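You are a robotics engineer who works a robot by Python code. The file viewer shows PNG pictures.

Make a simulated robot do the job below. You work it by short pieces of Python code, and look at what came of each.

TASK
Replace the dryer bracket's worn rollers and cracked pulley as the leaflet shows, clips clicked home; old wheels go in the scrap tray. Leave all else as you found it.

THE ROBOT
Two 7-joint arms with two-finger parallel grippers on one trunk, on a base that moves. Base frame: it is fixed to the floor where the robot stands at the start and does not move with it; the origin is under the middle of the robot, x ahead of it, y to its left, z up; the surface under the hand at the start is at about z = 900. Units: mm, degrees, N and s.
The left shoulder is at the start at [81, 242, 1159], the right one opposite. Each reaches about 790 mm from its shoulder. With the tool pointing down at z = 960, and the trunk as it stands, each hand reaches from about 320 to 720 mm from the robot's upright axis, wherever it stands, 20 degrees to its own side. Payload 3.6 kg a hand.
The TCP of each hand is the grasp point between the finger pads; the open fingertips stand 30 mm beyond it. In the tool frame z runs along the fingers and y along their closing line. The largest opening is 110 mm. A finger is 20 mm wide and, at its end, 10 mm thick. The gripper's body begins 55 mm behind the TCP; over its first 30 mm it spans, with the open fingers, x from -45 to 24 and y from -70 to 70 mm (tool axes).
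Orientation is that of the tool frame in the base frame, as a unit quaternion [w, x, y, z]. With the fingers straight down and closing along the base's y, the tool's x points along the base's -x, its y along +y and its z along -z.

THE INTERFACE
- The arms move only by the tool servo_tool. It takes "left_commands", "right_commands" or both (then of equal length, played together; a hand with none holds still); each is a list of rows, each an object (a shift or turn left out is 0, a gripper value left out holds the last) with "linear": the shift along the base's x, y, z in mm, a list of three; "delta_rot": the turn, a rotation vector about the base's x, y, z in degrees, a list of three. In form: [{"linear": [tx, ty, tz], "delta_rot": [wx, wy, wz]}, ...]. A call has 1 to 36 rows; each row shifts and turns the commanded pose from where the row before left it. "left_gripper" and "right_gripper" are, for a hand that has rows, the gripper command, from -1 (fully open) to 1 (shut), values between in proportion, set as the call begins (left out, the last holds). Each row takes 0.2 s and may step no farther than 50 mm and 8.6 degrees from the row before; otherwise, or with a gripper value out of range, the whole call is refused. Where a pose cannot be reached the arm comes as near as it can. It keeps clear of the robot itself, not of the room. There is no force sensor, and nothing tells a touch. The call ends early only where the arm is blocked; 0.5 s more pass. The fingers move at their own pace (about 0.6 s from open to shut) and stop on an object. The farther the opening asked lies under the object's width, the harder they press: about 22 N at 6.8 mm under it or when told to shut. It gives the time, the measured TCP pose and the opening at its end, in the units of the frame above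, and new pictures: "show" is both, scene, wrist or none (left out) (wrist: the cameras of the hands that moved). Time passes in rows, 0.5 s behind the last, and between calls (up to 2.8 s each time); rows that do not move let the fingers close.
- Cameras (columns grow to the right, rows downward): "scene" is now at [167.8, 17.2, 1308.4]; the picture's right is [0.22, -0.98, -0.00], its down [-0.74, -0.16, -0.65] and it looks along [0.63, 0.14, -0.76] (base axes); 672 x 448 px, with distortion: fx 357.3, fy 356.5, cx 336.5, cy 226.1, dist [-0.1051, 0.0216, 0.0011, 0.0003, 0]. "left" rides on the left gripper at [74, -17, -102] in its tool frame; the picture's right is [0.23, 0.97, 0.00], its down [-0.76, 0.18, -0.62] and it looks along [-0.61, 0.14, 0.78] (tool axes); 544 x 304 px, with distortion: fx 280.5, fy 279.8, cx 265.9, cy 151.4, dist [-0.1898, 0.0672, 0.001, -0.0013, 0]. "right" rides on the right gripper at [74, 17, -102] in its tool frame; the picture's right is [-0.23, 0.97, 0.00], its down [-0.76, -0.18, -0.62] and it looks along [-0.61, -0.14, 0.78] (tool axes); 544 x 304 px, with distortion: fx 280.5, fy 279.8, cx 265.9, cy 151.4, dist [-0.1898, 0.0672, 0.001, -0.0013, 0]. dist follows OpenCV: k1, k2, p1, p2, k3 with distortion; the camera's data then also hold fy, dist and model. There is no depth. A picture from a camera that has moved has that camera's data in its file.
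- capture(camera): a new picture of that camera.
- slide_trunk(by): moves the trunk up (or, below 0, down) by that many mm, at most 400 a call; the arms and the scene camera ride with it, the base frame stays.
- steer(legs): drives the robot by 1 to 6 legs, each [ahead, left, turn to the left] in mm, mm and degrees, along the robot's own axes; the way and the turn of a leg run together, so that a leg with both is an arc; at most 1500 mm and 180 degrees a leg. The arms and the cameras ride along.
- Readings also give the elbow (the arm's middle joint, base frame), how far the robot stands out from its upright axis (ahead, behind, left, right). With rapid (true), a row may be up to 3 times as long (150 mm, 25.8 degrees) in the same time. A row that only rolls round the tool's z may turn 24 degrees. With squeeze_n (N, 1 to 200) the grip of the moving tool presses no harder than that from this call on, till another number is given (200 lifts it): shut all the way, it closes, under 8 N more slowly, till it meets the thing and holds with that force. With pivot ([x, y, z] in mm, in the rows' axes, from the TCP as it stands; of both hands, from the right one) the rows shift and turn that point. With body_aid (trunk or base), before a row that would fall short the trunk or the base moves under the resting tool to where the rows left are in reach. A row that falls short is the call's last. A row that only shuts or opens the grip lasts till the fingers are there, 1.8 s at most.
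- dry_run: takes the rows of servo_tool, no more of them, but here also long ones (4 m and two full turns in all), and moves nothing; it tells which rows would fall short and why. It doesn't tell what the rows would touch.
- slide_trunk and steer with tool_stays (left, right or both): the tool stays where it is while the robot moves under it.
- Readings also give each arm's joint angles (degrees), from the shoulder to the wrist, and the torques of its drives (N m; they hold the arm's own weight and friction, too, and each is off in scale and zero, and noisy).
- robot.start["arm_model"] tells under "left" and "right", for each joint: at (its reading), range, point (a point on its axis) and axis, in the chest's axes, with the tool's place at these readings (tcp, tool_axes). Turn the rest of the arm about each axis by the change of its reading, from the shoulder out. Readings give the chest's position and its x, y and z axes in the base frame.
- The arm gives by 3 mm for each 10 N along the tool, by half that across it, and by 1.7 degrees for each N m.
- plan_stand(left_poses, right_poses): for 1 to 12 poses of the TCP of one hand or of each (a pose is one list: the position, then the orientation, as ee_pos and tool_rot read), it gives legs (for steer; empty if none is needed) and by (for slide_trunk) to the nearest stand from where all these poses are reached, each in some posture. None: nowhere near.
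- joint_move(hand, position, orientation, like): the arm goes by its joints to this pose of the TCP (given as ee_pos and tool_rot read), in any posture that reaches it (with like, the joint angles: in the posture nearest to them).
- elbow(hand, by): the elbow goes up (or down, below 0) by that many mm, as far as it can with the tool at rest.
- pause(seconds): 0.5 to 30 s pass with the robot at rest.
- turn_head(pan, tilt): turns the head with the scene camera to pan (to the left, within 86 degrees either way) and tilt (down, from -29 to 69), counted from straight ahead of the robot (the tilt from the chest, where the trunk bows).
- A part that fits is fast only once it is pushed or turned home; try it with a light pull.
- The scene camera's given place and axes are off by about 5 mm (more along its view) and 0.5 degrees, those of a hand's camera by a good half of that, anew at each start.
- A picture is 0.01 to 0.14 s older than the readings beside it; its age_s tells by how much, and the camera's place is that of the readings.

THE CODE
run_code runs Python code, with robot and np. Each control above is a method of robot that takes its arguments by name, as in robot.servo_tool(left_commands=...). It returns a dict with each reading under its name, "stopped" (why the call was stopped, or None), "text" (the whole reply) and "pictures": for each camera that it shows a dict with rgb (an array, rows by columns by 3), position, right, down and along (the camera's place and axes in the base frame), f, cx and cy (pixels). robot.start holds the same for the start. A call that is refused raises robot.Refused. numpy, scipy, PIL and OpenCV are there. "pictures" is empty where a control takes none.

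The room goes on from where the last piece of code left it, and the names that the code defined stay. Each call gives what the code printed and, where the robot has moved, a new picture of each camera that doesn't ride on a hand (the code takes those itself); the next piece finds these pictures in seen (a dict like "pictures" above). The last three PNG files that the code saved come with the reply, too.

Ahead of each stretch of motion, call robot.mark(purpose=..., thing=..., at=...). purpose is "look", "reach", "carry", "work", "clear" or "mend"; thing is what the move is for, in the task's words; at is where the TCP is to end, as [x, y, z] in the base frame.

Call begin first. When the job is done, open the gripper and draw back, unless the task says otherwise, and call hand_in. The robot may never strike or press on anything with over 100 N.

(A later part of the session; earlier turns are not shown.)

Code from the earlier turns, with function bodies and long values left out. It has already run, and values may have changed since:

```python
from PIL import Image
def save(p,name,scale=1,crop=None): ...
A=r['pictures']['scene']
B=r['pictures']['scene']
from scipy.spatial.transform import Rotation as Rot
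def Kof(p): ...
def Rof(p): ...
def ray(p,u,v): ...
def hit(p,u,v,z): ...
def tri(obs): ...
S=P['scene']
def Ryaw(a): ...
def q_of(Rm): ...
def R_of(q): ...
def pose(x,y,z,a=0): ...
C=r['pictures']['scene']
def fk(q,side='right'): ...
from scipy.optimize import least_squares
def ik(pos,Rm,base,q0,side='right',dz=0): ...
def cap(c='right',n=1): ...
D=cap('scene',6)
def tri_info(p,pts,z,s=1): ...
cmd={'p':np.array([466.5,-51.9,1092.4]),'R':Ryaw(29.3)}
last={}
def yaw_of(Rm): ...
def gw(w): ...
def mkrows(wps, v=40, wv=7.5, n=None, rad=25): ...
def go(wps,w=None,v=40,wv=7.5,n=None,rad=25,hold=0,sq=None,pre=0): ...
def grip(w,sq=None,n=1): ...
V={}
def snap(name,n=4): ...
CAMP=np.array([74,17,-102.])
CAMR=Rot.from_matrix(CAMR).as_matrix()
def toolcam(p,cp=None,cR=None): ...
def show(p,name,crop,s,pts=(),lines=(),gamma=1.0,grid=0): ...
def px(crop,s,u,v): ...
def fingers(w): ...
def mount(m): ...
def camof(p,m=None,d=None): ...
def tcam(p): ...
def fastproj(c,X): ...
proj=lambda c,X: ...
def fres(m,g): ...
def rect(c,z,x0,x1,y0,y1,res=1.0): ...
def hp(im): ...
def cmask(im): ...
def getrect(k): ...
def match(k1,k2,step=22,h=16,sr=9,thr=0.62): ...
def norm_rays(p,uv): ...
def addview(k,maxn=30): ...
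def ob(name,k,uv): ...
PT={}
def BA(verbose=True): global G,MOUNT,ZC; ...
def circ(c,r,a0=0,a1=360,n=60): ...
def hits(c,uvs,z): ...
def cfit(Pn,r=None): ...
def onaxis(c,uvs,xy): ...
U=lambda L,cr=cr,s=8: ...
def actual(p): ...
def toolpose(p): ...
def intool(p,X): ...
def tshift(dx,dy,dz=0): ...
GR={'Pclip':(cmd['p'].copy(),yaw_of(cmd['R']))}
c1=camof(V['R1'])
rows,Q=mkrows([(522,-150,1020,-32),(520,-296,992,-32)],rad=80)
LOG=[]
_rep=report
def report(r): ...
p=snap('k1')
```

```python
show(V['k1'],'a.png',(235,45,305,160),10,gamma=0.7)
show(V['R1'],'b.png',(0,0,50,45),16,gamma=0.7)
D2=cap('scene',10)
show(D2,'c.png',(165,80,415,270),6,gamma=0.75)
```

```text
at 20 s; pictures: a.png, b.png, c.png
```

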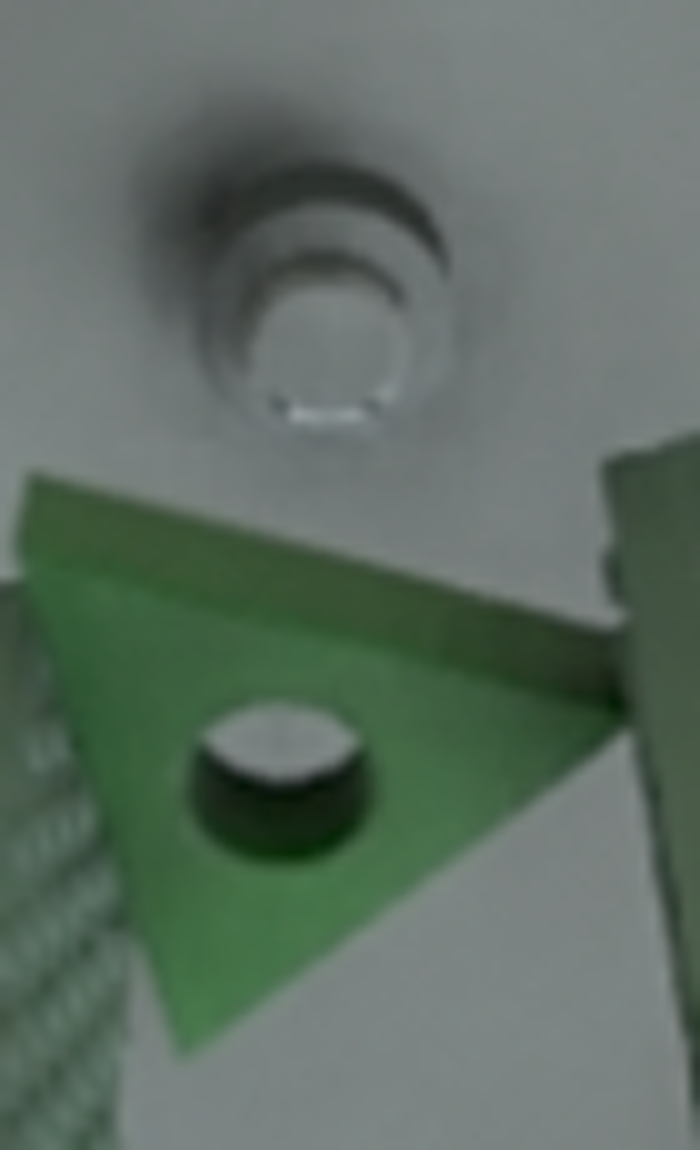

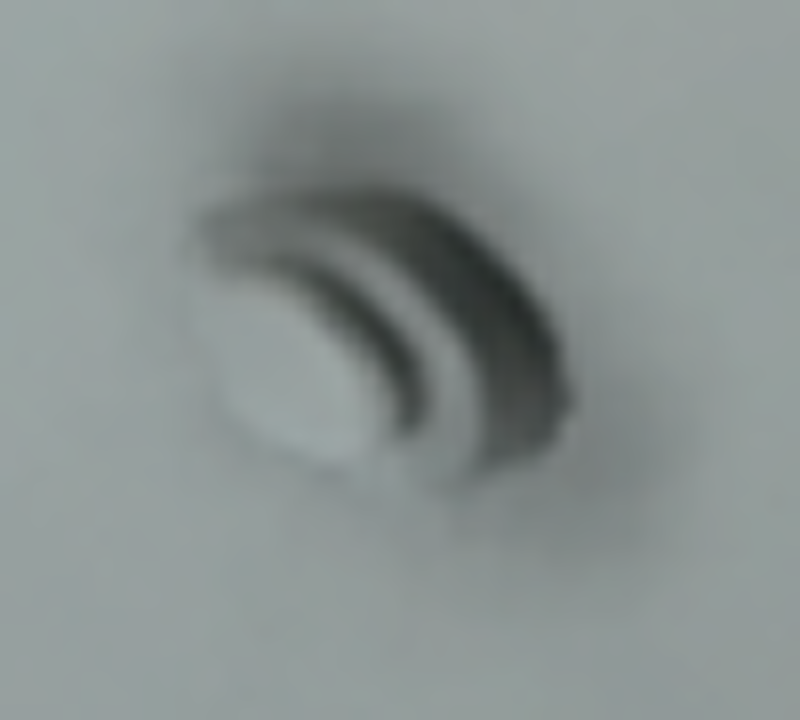

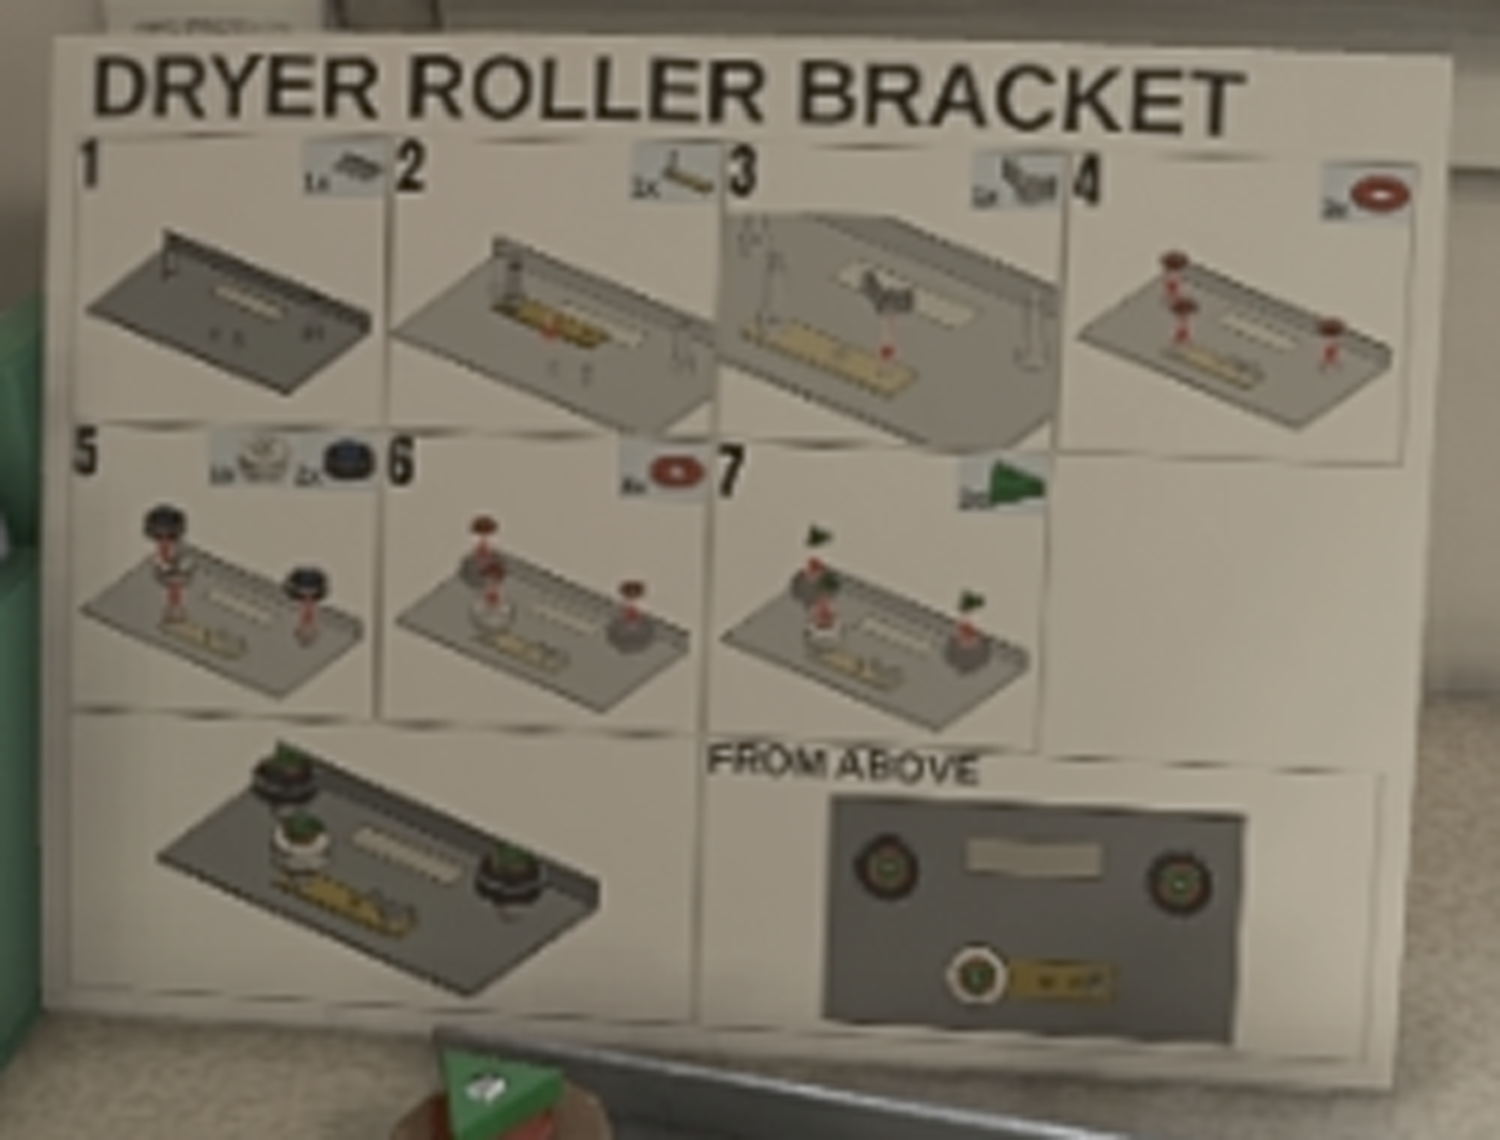

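```python
COFF=np.array([-0.5,0.2,0.1]);CROT=np.array([-0.1,0.1,-0.25])
def toolpose(p):
    if 'tp' in p: return p['tp']
    Rt=Rot.from_matrix(Rof(p)).as_matrix()@CAMR.T;t=np.array(p['position'])-Rt@CAMP
    if p.get('ee') is not None and 'Rt' in p:
        t=0.5*t+0.5*p['ee'];Rt=Rot.from_matrix([Rt,p['Rt']]).mean().as_matrix()
    if 'cp' in p: t=0.4*t+0.6*(p['cp']+COFF)
    p['tp']=(t,Rt);return p['tp']
for k in V:
    V[k].pop('tp',None)
    if 'cp' in V[k]: print(k,V[k]['ee']-V[k]['cp'],np.array(V[k]['position'])-Rof(V[k])@CAMR.T@CAMP-V[k]['cp'])
print(addview('u1'),addview('k1'))
ob('peg1','k1',px((235,45),10,330,348));ob('peg1','R1',px((0,0),16,295,368))
ob('matBL','k1',px((0,0),2.5,1032,317));ob('matBL','R1',px((0,0),2.5,215,300));ob('matBL','R0',px((0,0),2,410,409))
ob('matFL','R0',px((0,0),2,222,130));ob('matFL','h1',px((0,0),2.5,36,440))
BA()
c=camof(V['k1']);cr=(235,45)
U=lambda L,cr,s:[px(cr,s,*u) for u in L]
xy=PT['peg1'][:2]
print('pin top',cfit(hits(c,U([(250,350),(275,298),(330,283),(390,300),(413,350),(380,410),(330,424),(280,412)],cr,10),PT['peg1'][2])))
print('pin foot',onaxis(c,U([(245,305),(275,263),(325,250),(380,268),(408,300)],cr,10),xy))
print('shoulder top',onaxis(c,U([(205,310),(250,225),(325,203),(400,225),(448,285),(452,340)],cr,10),xy))
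print('shoulder foot',onaxis(c,U([(215,220),(270,175),(325,162),(390,180),(440,235)],cr,10),xy))
hole=U([(190,785),(372,785),(283,864),(283,702),(215,843),(350,843),(215,728),(350,728)],cr,10)
print('hole',cfit(hits(tcam(V['k1']),hole,21.6)))
print(tri_info(tcam(V['k1']),U([(17,552),(632,718),(183,1065)],cr,10),21.6))
```

```text
h1 [ 1.4 -0.1 -0.4] [-0.04 -0.57  0.24]
g1 [-0.26 -0.5   0.68] [ 0.26 -2.01 -0.84]
g1c [-2.01  0.17 -0.02] [-1.75  0.64 -0.41]
u1 [-0.21  1.87  0.58] [-1.17 -0.83  1.48]
k1 [-1.1  0.7  0.5] [-0.33 -0.93  0.27]
[(('R0', 'u1'), 30), (('h1', 'u1'), 30), (('g1', 'u1'), 30)] [(('R1', 'k1'), 4)]
mount [ 0.21 -1.96  3.25  0.09  0.13 -0.11] sd [0.44 0.25 0.71 0.07 0.08 0.09] G [9.82 1.33] ZC 900.07 0.79 rms [0.82, 0.31, 0.75]
R0 [ 0.83  1.15  0.74  0.11 -0.11  0.09]
R1 [-0.02  0.16  0.01  0.11 -0.02 -0.02]
h1 [-0.12  0.56 -0.18 -0.02 -0.06  0.05]
g1 [-0.39 -0.88 -0.6  -0.02  0.15 -0.01]
u1 [-0.44 -0.19 -0.08  0.06  0.14 -0.02]
k1 [ 0.15 -0.8   0.1  -0.03 -0.02 -0.1 ]
P [522.07  34.92 972.43] [0.5  0.4  0.87]
lab1 [603.21 -65.59 909.37] [0.78 0.58 1.14]
lab2 [632.96 -66.9  909.11] [0.9  0.62 1.18]
FR [ 469.83 -175.31  905.83] [0.54 0.6  1.  ]
cv0 [503.2   35.63 972.75] [0.47 0.4  0.86]
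cv1 [531.55  51.02 973.39] [0.54 0.4  0.9 ]
cv2 [530.69  18.61 972.93] [0.5  0.41 0.85]
peg1 [ 510.7  -299.06  920.2 ] [0.72 0.87 1.39]
matBL [ 621.69 -246.35  910.63] [0.99 0.66 1.11]
matFL [ 387.78 -272.83  907.8 ] [0.64 0.96 1.03]
pin top (array([ 511.02, -299.31,    5.19]), 0.14410353339079734)
pin foot (array([917.51,   5.7 ]), 0.17721563623786007)
shoulder top (array([915.62,   8.2 ]), 0.11979057512421766)
shoulder foot (array([908.91,   8.45]), 0.2640014635710995)
hole (array([-0.48, -4.12,  4.82]), 0.12919371498381677)
centre [-0.63 -4.37 21.6 ] r [18.46 18.29 18.71] ang [ -29.37   89.41 -150.43]
[[ 15.46 -13.42  21.6 ]
 [ -0.44  13.92  21.6 ]
 [-16.91 -13.6   21.6 ]]
at 20 s; pictures: none, as the robot has not moved
```

```python
c=camof(V['k1']);c1=camof(V['R1'])
print('bar1',hit(c1,105/2.5,192/2.5,913),hit(c1,134/2.5,283/2.5,913),hit(c,930/2.5,390/2.5,913))
print('bar2',hit(c,644/2.5,481/2.5,913),hit(c,735/2.5,525/2.5,913))
for uv in [(465,432),(401,516)]: print('peg',hit(c,uv[0]/2.5,uv[1]/2.5,920))
im=rect(c,909,430,680,-520,-220,0.4);Image.fromarray(im).save('a.png')
rows,Q=mkrows([(585,-317,965,-85),(585,-317,939,-85)],rad=30)
print(robot.dry_run(right_commands=rows)['text'])
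```

```text
bar1 [ 571.78 -292.7   913.  ] [ 621.03 -287.29  913.  ] [ 621.87 -286.57  913.  ]
bar2 [ 584.69 -385.27  913.  ] [ 627.07 -378.25  913.  ]
peg [ 521.43 -405.64  920.  ]
peg [ 528.97 -460.81  920.  ]
every row is in reach
at 20 s; pictures: scene, a.png
```

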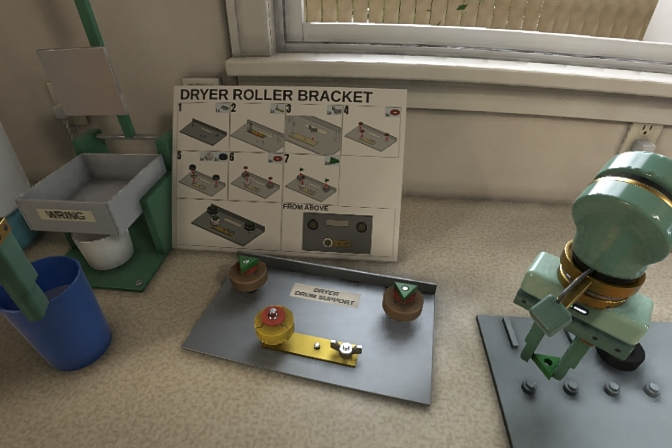

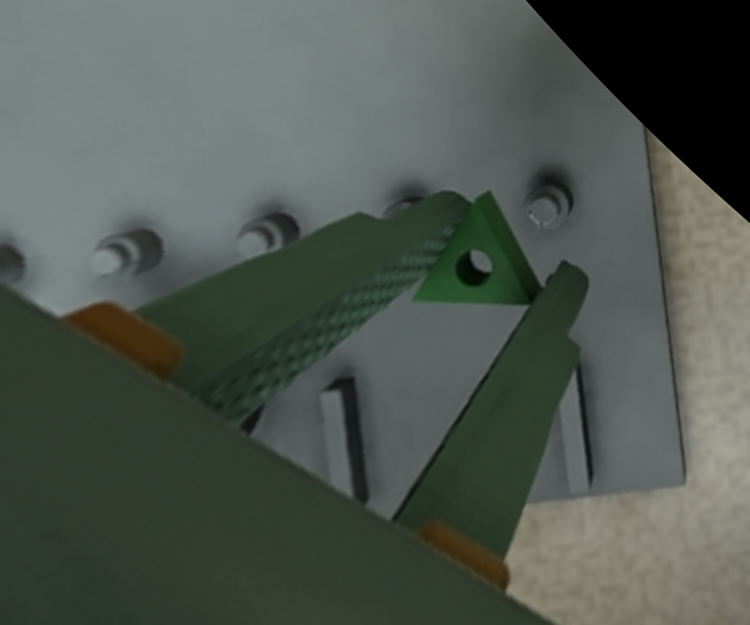

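```python
robot.mark(purpose="carry",thing="pulley's clip",at=[590,-336,939])
go([(590,-336,962,-31.7),(590,-336,939,-31.7)],v=25,rad=25)
p=snap('pl1');show(p,'a.png',(150,30,400,190),5,gamma=0.7)
```

```text
t 22.0 ee [ 589.6 -337.9  941.6] err [-0.4 -1.9  2.6] rot err [-0.22  0.06 -0.24] w 27.5 stopped None
   q [115.0, 88.1, -111.0, 124.3, -124.9, 102.7, -114.9] tau [4.08, -3.37, 5.22, 0.97, 0.46, 0.12, -0.09]
at 22 s; pictures: scene, a.png
```

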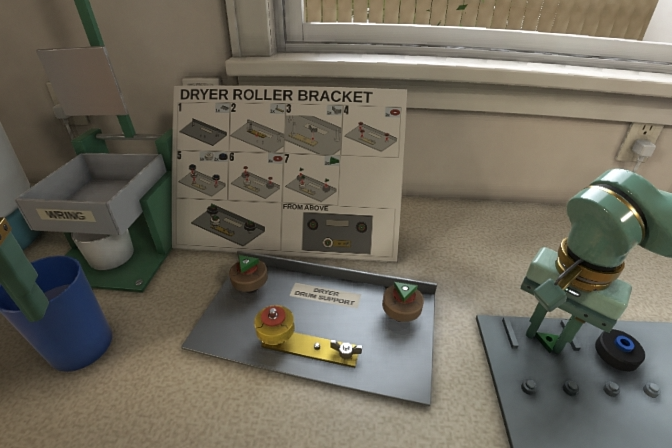

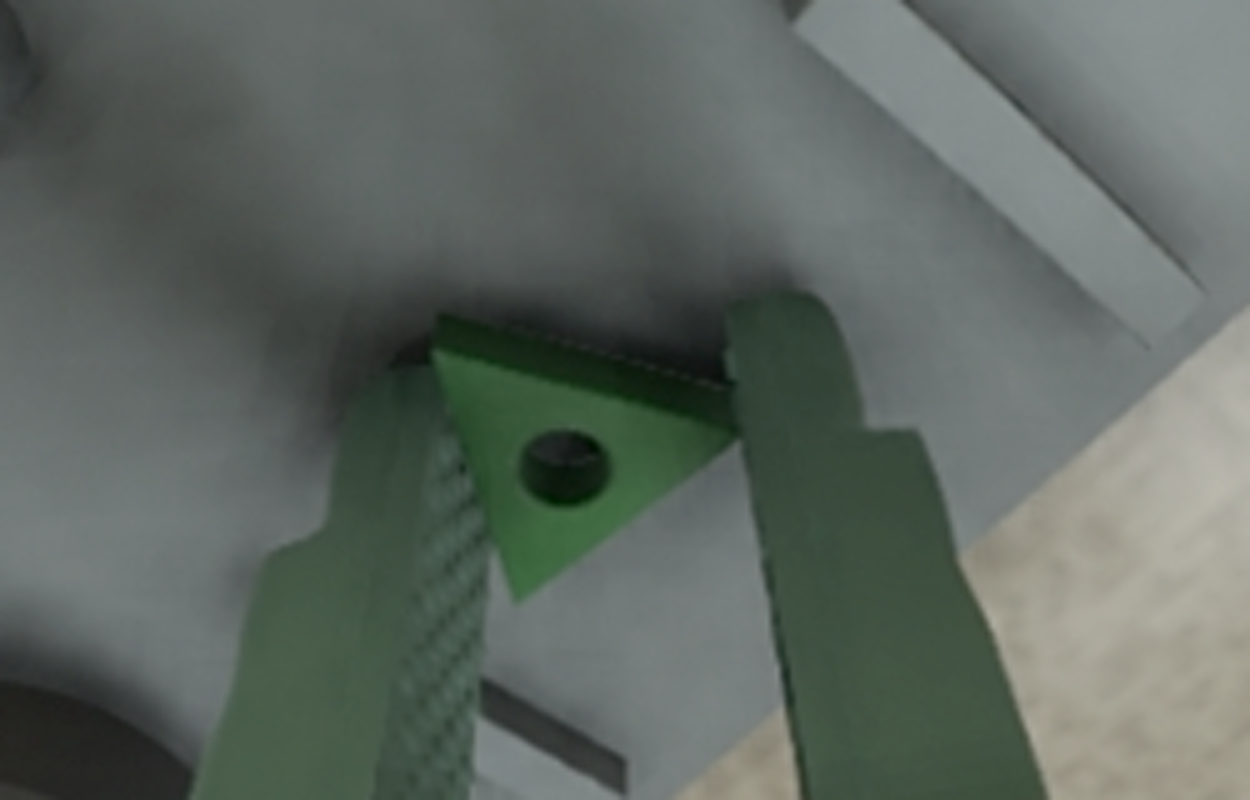

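```python
PARK={'Pclip':(cmd['p'].copy(),-31.7)}
robot.mark(purpose="clear",thing="pulley's clip",at=[590,-336,1000])
grip(42)
p=snap('pl1o')
robot.mark(purpose="reach",thing="right roller's clip",at=[601,-126,1022])
go([(590,-336,1000,-31.7),(598,-215,1026,-32),(601,-126,1022,-32)],rad=35)
p=snap('h2');save(p,'b.png',2.5);show(p,'a.png',(190,30,370,160),8,gamma=0.7)
```

```text
t 22.9 ee [ 589.6 -337.5  940. ] err [-0.4 -1.5  1. ] rot err [-0.22  0.06 -0.1 ] w 42.3 stopped None
   q [114.8, 88.2, -111.1, 124.4, -125.0, 102.4, -114.7] tau [6.6, -3.55, 6.68, 0.87, 0.22, 0.16, -0.1]
t 25.0 ee [ 600.3 -127.1 1022.9] err [-0.7 -1.1  0.9] rot err [-0.19  0.17 -0.41] w 42.3 stopped None
   q [115.0, 48.6, -100.2, 107.2, -114.0, 107.3, -95.1] tau [12.68, -2.13, 7.42, -0.55, 0.21, -0.02, -0.09]
at 25 s; pictures: scene, b.png, a.png
```

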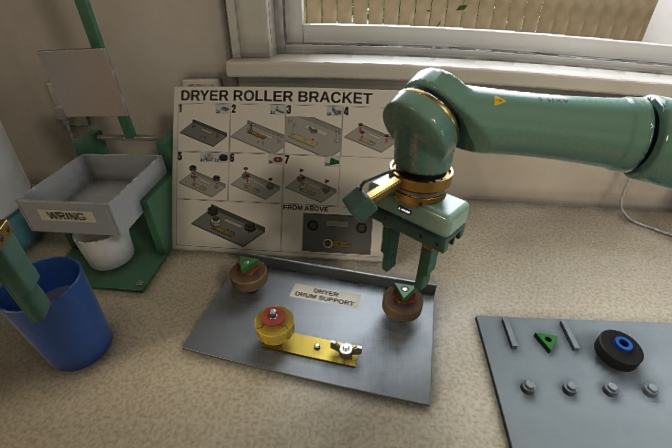

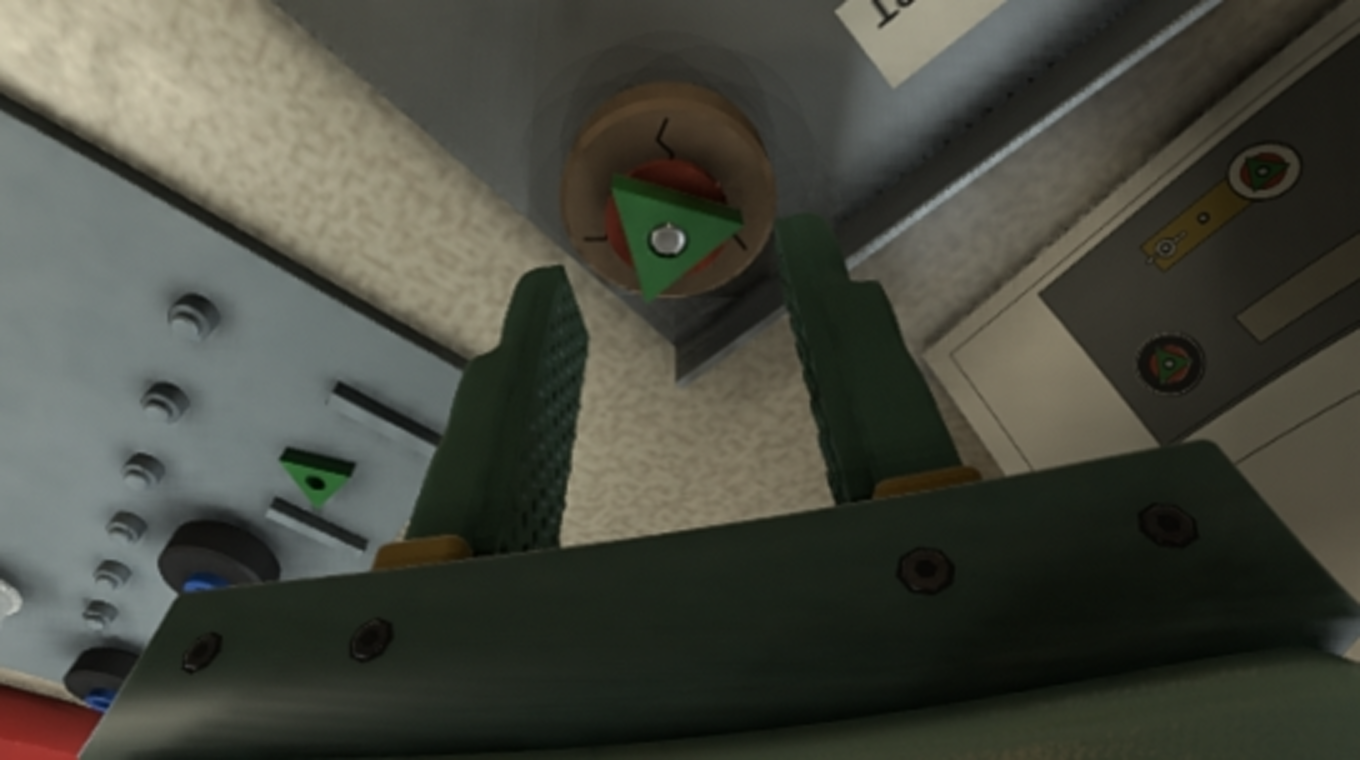

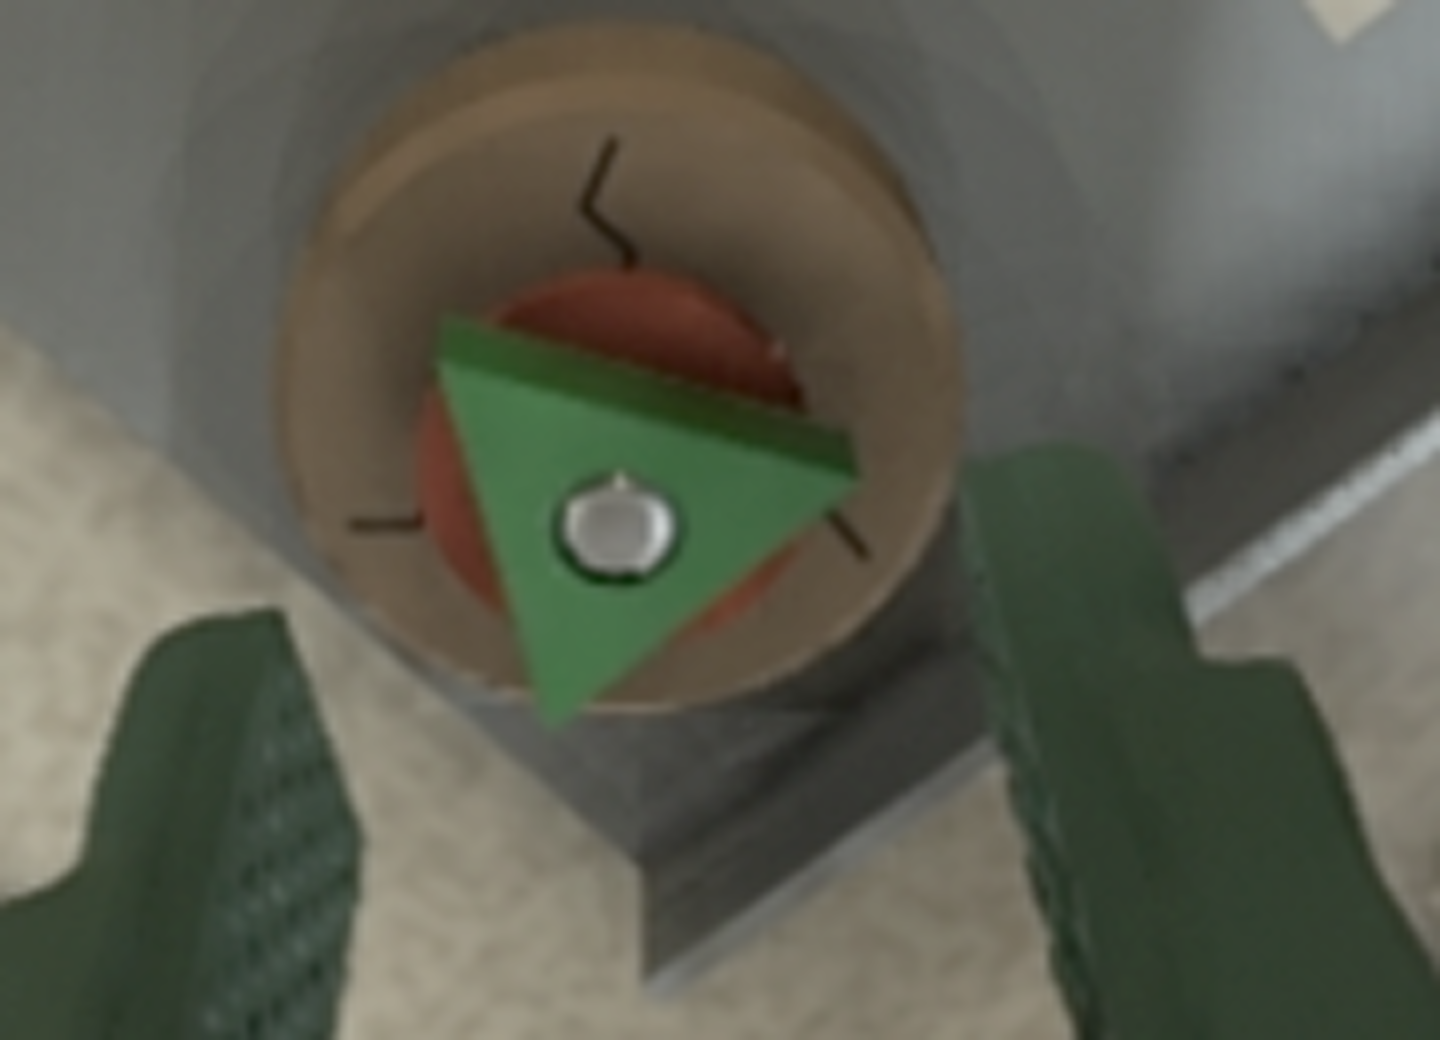

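```python
from scipy.ndimage import map_coordinates, gaussian_filter1d
def edgefit(p,cam,fn,x0,srs=(3,2,1.3),prior=None,mask=None,chan=None):
    im=p['rgb'].astype(float) if chan is None else chan(p['rgb'].astype(float))
    x=np.array(x0,float)
    for sr in srs:
        cs=fn(x);uv=[proj(cam,c) for c in cs];nn=[]
        for u in uv:
            t=np.gradient(u,axis=0);t/=np.linalg.norm(t,axis=1)[:,None];nn.append(np.c_[t[:,1],-t[:,0]])
        uv=np.vstack(uv);nn=np.vstack(nn);ts=np.arange(-sr-1,sr+1.01,0.1)
        S_=uv[:,None]+nn[:,None]*ts[None,:,None]
        prof=np.stack([map_coordinates(im[...,k],[S_[...,1],S_[...,0]],order=3,mode='nearest') for k in range(im.shape[2])],-1)
        g=np.linalg.norm(gaussian_filter1d(prof,4,axis=1,order=1),axis=2)[:,10:-10];i=g.argmax(1);ok=(i>0)&(i<g.shape[1]-1)
        wt=np.minimum(1,g.max(1)/max(np.median(g.max(1)),1e-6))*ok
        if mask is not None: wt=wt*mask(uv)
        E=uv+nn*ts[10:-10][i][:,None]
        def f(x):
            r_=((np.vstack([proj(cam,c) for c in fn(x)])-E)*nn).sum(1)*wt
            return r_ if prior is None else np.r_[r_,prior(x)]
        s=least_squares(f,x,loss='cauchy',f_scale=0.3);x=s.x
    return x,float(np.median(np.abs(s.fun[:len(wt)][wt>0]))),[proj(cam,c) for c in fn(x)],E[wt>0]
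def seg(a,b,n=16,m=0.12): return a+(b-a)*np.linspace(m,1-m,n)[:,None]
def tarc(x,y,z,r,a0,a1,n=24): return circ((x,y,z),r,a0,a1,n)
def clipmodel(x,Rr,th,side=True):  # tool frame, z down: x,y,ztop,theta
    a=np.radians(x[3]+np.array([-30,90,210.]));Vv=np.c_[x[0]+Rr*np.cos(a),x[1]+Rr*np.sin(a),np.full(3,x[2])];dn=np.array([0,0,th])
    out=[seg(Vv[0],Vv[1]),seg(Vv[1],Vv[2]),seg(Vv[0]+dn,Vv[1]+dn)]
    if side: out.append(seg(Vv[2],Vv[0]))
    return out
for k,z0,xy0 in [('h1',56,(0,-6)),('g1',21.6,(0.3,-2.7))]:
    p=V[k];t=tcam(p);X=intool(p,np.mean([PT['cv%d'%i] for i in range(3)],0))
    x,e,ls,E=edgefit(p,t,lambda x:clipmodel([x[0],x[1],X[2],x[2]],x[3],x[4]),[X[0],X[1],0,18.6,9]);print(k,X,x,e)
    x,e,ls,E=edgefit(p,t,lambda x:clipmodel(x,18.5,9),[*X,0]);print(k,x,e)
p=V['h2'];t=tcam(p);cr=(190,30)
for z in(52,54,56): Vv=tri_info(t,U([(437,360),(862,482),(550,735)],cr,8),z)
x,e,ls,E=edgefit(p,t,lambda x:clipmodel(x,18.5,9),[*hits(t,U([(437,360),(862,482),(550,735)],cr,8),54).mean(0),0]);print(x,e)
show(p,'a.png',(220,50,320,130),10,lines=ls,pts=E,gamma=0.7)
```

```text
h1 [-5.05 -5.65 55.82] [-5.14 -5.83 -0.99 19.08  9.47] 0.12176617925751308
h1 [-2.53 -5.13 50.79 -1.02] 0.11257127301809806
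g1 [ 0.75 -2.67 21.55] [ 0.51 -2.89 -0.04 18.61 10.27] 0.09747460400042685
g1 [ 2.53 -2.3  18.7  -0.09] 0.1515420361771686
centre [-1.1 -2.2 52. ] r [18.84 18.58 18.78] ang [ -29.88   89.9  -150.69]
centre [-2.1  -2.43 54.  ] r [19.09 18.83 19.03] ang [ -29.88   89.9  -150.69]
centre [-3.1  -2.66 56.  ] r [19.34 19.07 19.27] ang [ -29.88   89.9  -150.69]
[-0.02 -2.02 50.04 -0.16] 0.07169448097742662
at 25 s; pictures: a.png
```

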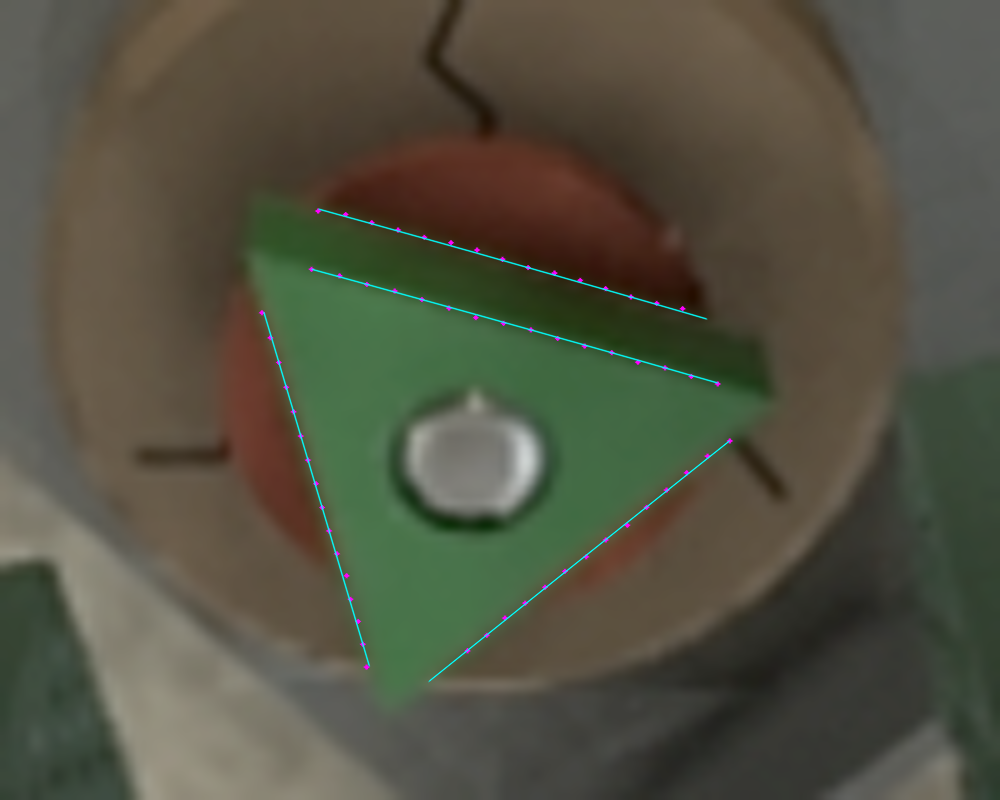

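```python
def clipfit(p,x0,R_=19.0,z=None,side=True,name=None):
    t=tcam(p)
    if z is None: x,e,ls,E=edgefit(p,t,lambda x:clipmodel(x,R_,9.5,side),x0,srs=(5,3,2,1.3))
    else:
        x,e,ls,E=edgefit(p,t,lambda x:clipmodel([x[0],x[1],z,x[2]],x[3],9.5,side),[x0[0],x0[1],x0[3],R_],srs=(5,3,2,1.3));print('R',round(x[3],2));x=np.array([x[0],x[1],z,x[2]])
    print('clip in tool',x,'res',round(e,2))
    if name: show(p,name,(190,30,370,180),7,lines=ls,gamma=0.7)
    return x
robot.mark(purpose="reach",thing="right roller's clip",at=[604,-125,990])
go([tshift(-2.0,2.0,-32)],v=15)
p=snap('g2');x=clipfit(p,[0,-4.5,22,0],z=22,name='a.png')
```

```text
t 26.2 ee [ 603.6 -125.9  991.4] err [-0.16 -0.54  1.4 ] rot err [-0.05  0.25 -0.41] w 42.3 stopped None
   q [111.1, 48.6, -100.9, 107.1, -115.7, 103.4, -93.3] tau [13.26, -1.57, 7.24, -0.07, 0.26, 0.0, -0.15]
R 18.89
clip in tool [ 0.22 -5.94 22.   -0.02] res 0.1
at 26 s; pictures: scene, a.png
```

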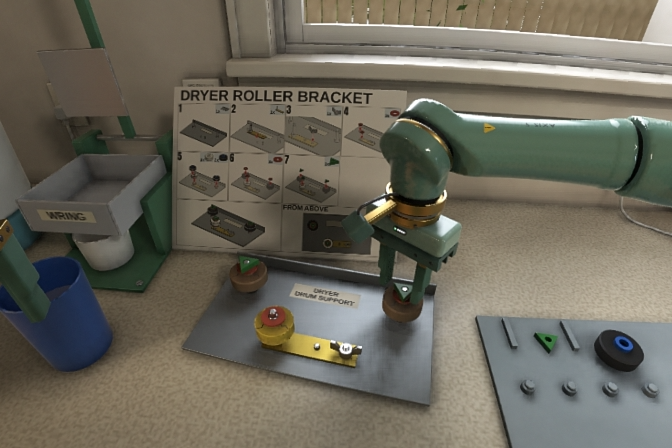

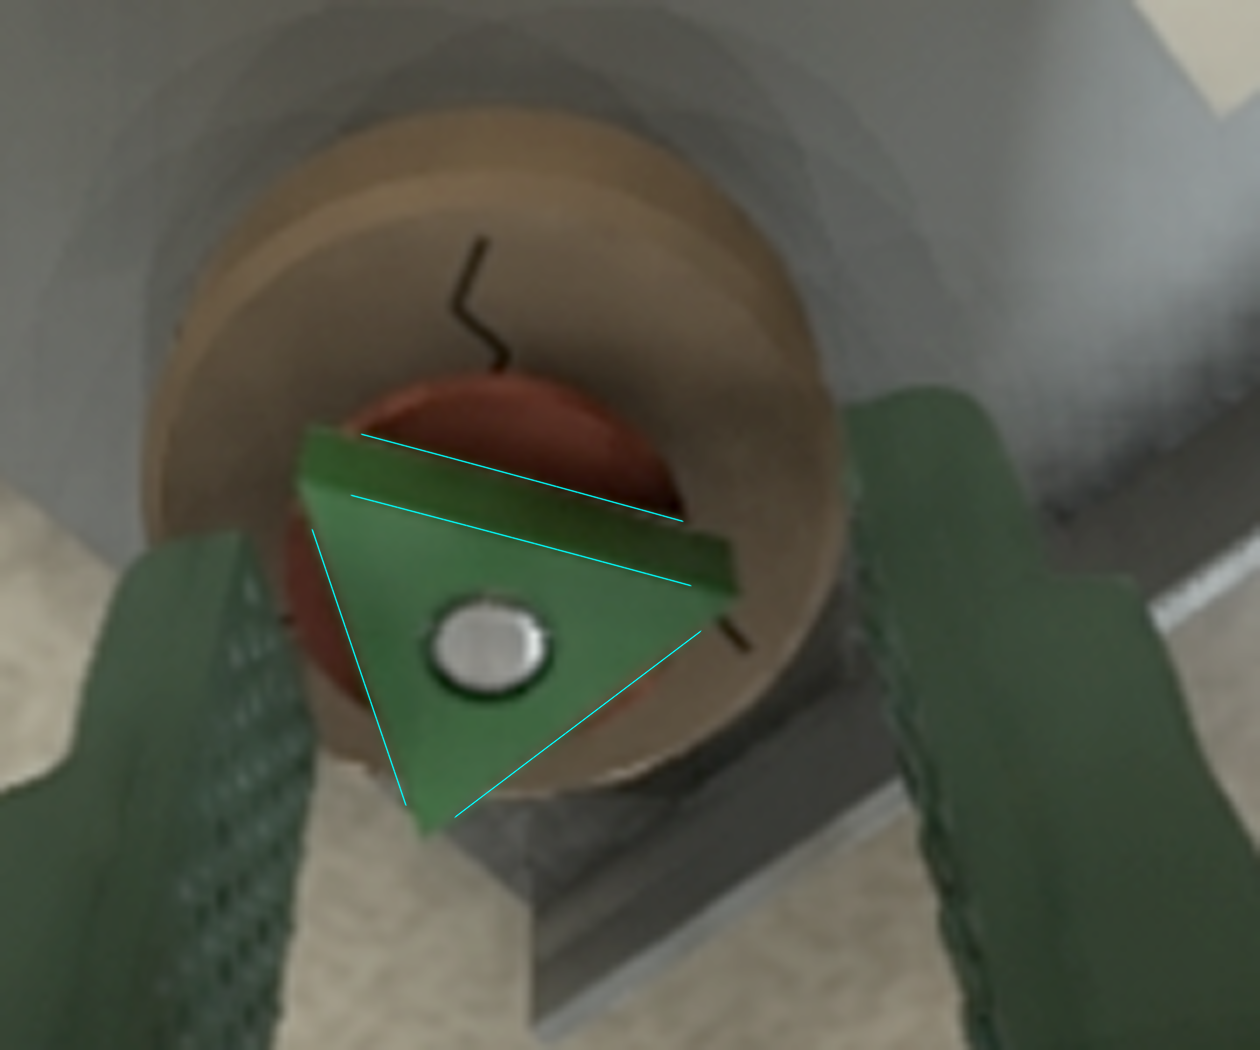

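```python
go([tshift(0.2,-1.4,0)],w=0,n=1,hold=3)
p=snap('g2c');x=clipfit(p,[0,-4.5,22,0],z=22,side=False)
GR['Rclip']=(cmd['p'].copy(),yaw_of(cmd['R']))
assert 25<last['right_gripper_width']<29.5
robot.mark(purpose="work",thing="right roller's clip",at=[603,-126,1015])
go([tshift(0,0,25)],v=4)
p=snap('u2');x=clipfit(p,[0,-4.5,22,0],z=22,side=False,name='a.png')
```

```text
t 27.1 ee [ 602.7 -126.6  989.8] err [-0.14 -0.15 -0.2 ] rot err [ 0.03  0.11 -0.3 ] w 27.4 stopped None
   q [111.1, 48.9, -100.9, 107.5, -115.6, 103.3, -93.2] tau [13.16, -1.6, 6.94, -0.32, 0.38, 0.51, -0.13]
R 16.86
clip in tool [-0.04 -2.5  22.   -0.16] res 0.13
t 29.1 ee [ 601.7 -126.9 1016.3] err [-1.14 -0.45  1.3 ] rot err [-0.05  0.25 -0.41] w 27.4 stopped None
   q [114.2, 48.5, -100.3, 107.0, -114.3, 106.5, -94.8] tau [13.37, -2.69, 7.02, -0.9, 0.3, 0.1, -0.16]
R 23.06
clip in tool [-0.38 -8.81 22.    0.44] res 0.19
at 29 s; pictures: scene, a.png
```

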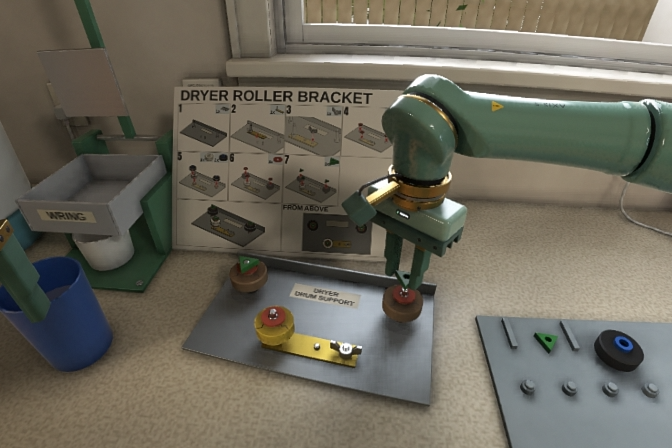

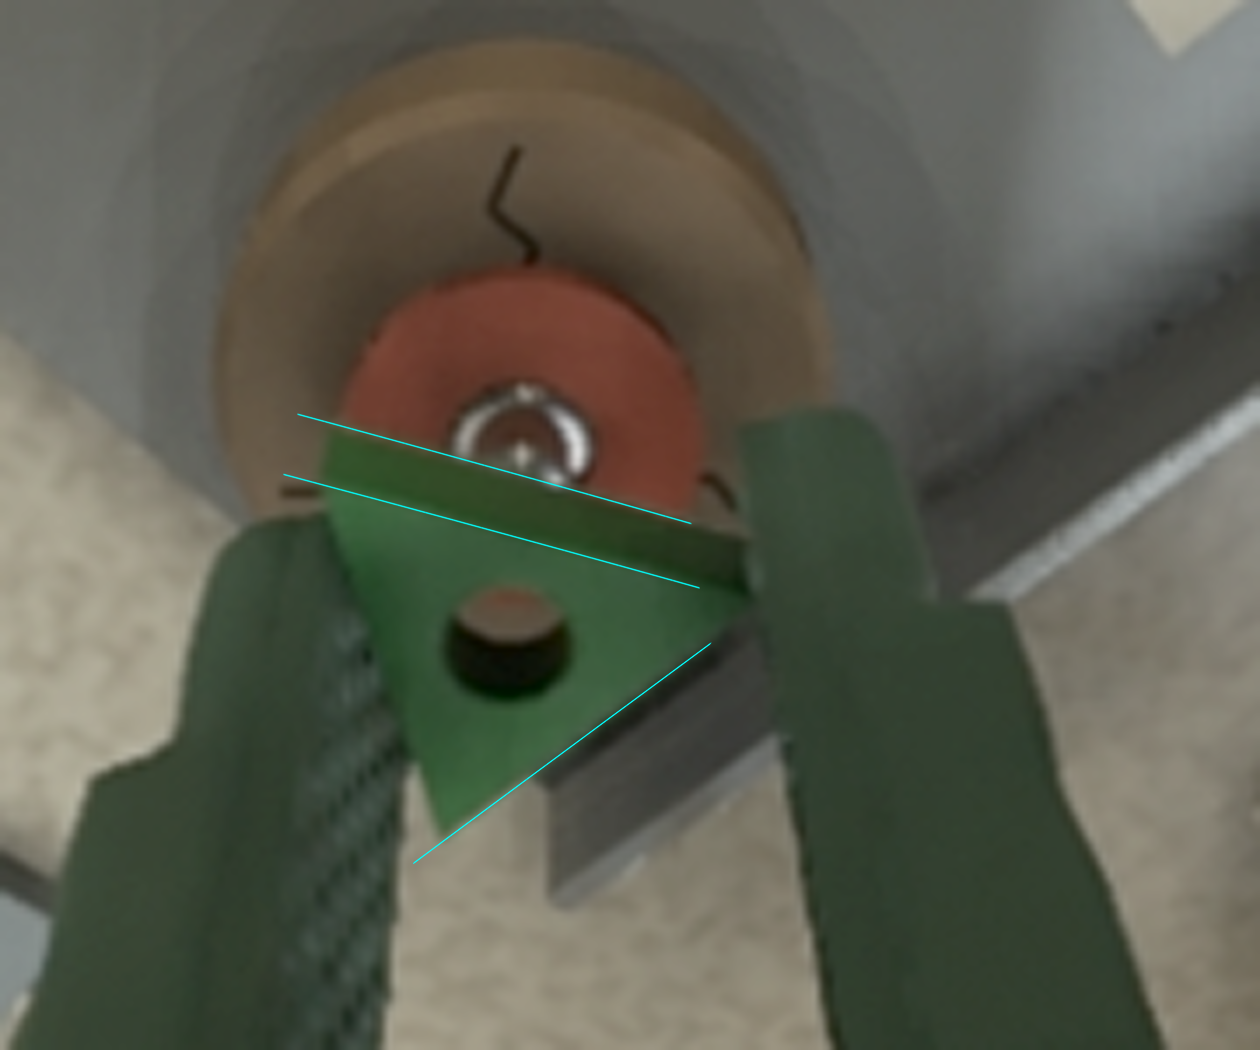

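```python
robot.mark(purpose="carry",thing="right roller's clip",at=[425,-60,931])
go([(560,-110,1018,-32),(425,-60,975,-32),(425,-60,931,-32)],v=35,rad=30,n=11)
p=snap('pl2');show(p,'a.png',(150,30,400,190),5,gamma=0.7)
c=camof(V['h1']);print('left shaft',hit(c,*px((360,40),10,693,698),968.4))
```

```text
t 31.6 ee [423.9 -62.4 933.1] err [-1.1 -2.4  2.1] rot err [-0.05  0.25 -0.41] w 27.4 stopped None
   q [100.3, 30.0, -98.6, 127.2, -125.1, 99.9, -51.9] tau [11.51, -0.61, 6.03, 0.21, 0.22, -0.07, -0.15]
left shaft [609.26 108.92 968.4 ]
at 32 s; pictures: scene, a.png
```

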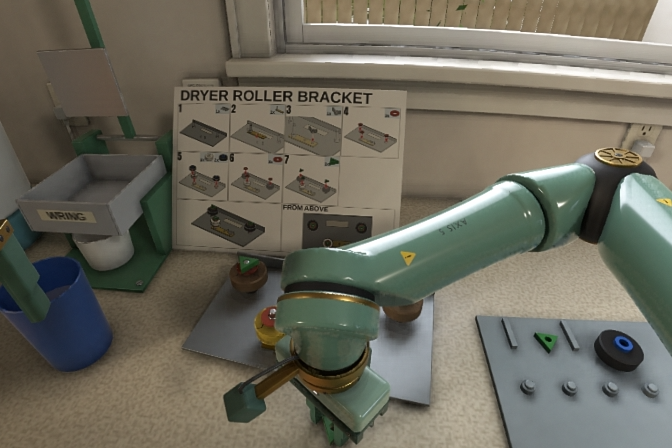

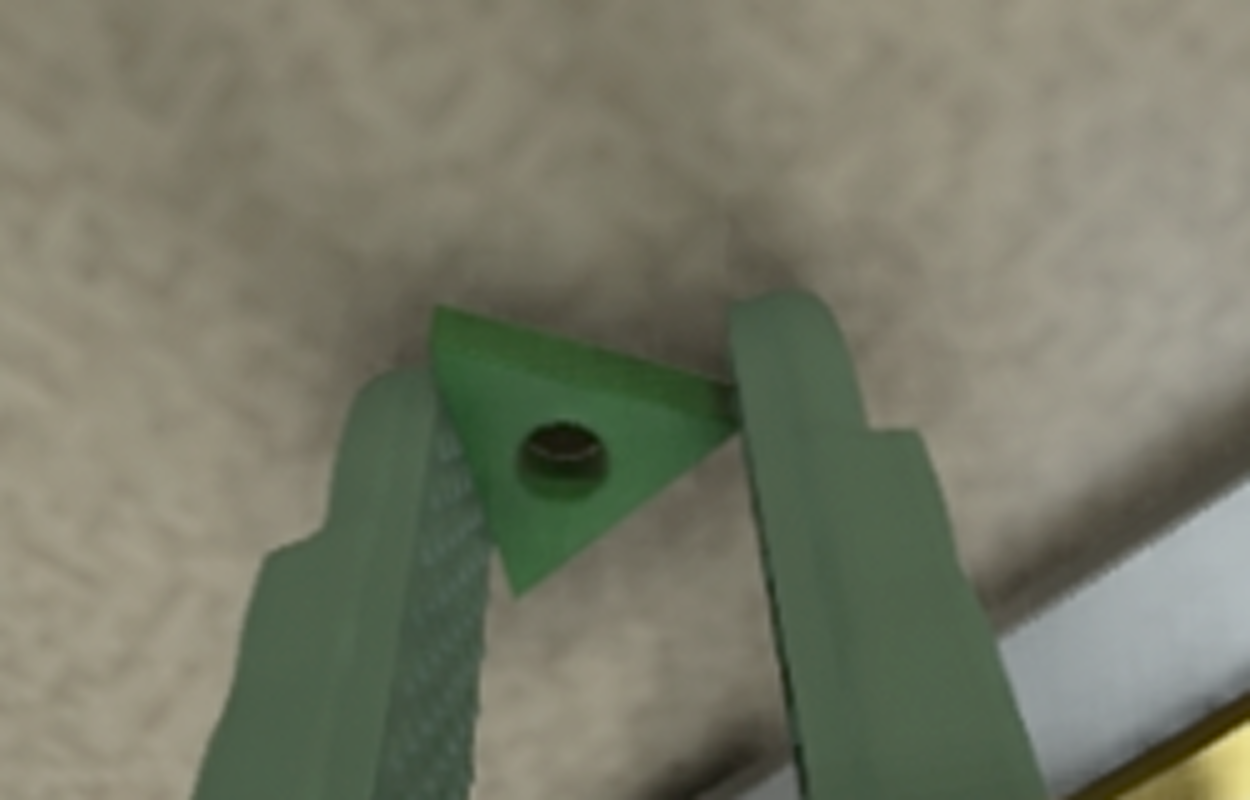

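```python
cr=(165,80)
for n,a,d in [('TL',(413,329),(53,36)),('TR',(845,328),(1452,56)),('BL',(402,642),(44,1005))]:
    print(n,tri([(A,a[0]/2,a[1]/2),(D2,*px(cr,6,*d))]))
print('BL',hit(D2,*px(cr,6,44,1005),900),'BR',hit(D2,*px(cr,6,1390,1087),900),hit(camof(V['h2']),920/2.5,350/2.5,900),hit(camof(V['R1']),443/2.5,485/2.5,900))
print('wringer corner',tri([(A,362/2,540/2),(D2,330/2,345/2)]),tri([(A,326/2,563/2),(D2,215/2,405/2)]))
```

```text
TL (array([ 822.66,  315.89, 1168.14]), [0.2, 0.2])
TR (array([ 870.1 ,  -98.55, 1165.62]), [0.6, 0.6])
BL (array([691.34, 314.9 , 895.64]), [0.3, 0.3])
BL [686.28 310.41 900.  ] BR [ 730.44 -113.58  900.  ] [ 730.36 -117.8   900.  ] [ 735.27 -119.74  900.  ]
wringer corner (array([772.3 , 366.43, 985.79]), [25.4, 25.4]) (array([ 561.46,  279.18, 1079.77]), [3.0, 3.0])
at 32 s; pictures: none, as the robot has not moved
```

```python
PARK['Rclip']=(cmd['p'].copy(),-32)
robot.mark(purpose="clear",thing="right roller's clip",at=[425,-60,990])
grip(42)
p=snap('pl2o')
robot.mark(purpose="reach",thing="left roller's clip",at=[612,113,1016])
go([(425,-60,995,-32),(500,10,1030,-32),(612,113,1016,-32)],rad=35)
p=snap('h3');save(p,'b.png',2.5);x=clipfit(p,[0,-4.5,48,0],z=48,name='a.png')
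```

```text
t 32.2 ee [423.5 -61.5 932.8] err [-1.5 -1.5  1.8] rot err [-0.16  0.28 -0.41] w 42.6 stopped None
   q [100.3, 30.0, -98.6, 127.1, -125.1, 99.8, -52.0] tau [12.18, -1.55, 6.5, 0.84, 0.24, 0.1, -0.12]
t 34.8 ee [ 611.7  113.7 1016.8] err [-0.3  0.7  0.8] rot err [-0.2   0.54 -0.41] w 42.6 stopped None
   q [109.8, 0.1, -101.8, 47.9, -108.4, 107.2, -106.2] tau [17.79, 0.33, 5.28, -0.99, 0.19, 0.04, -0.11]
R 18.89
clip in tool [-1.43 -3.46 48.   -0.01] res 0.1
at 35 s; pictures: scene, b.png, a.png
```

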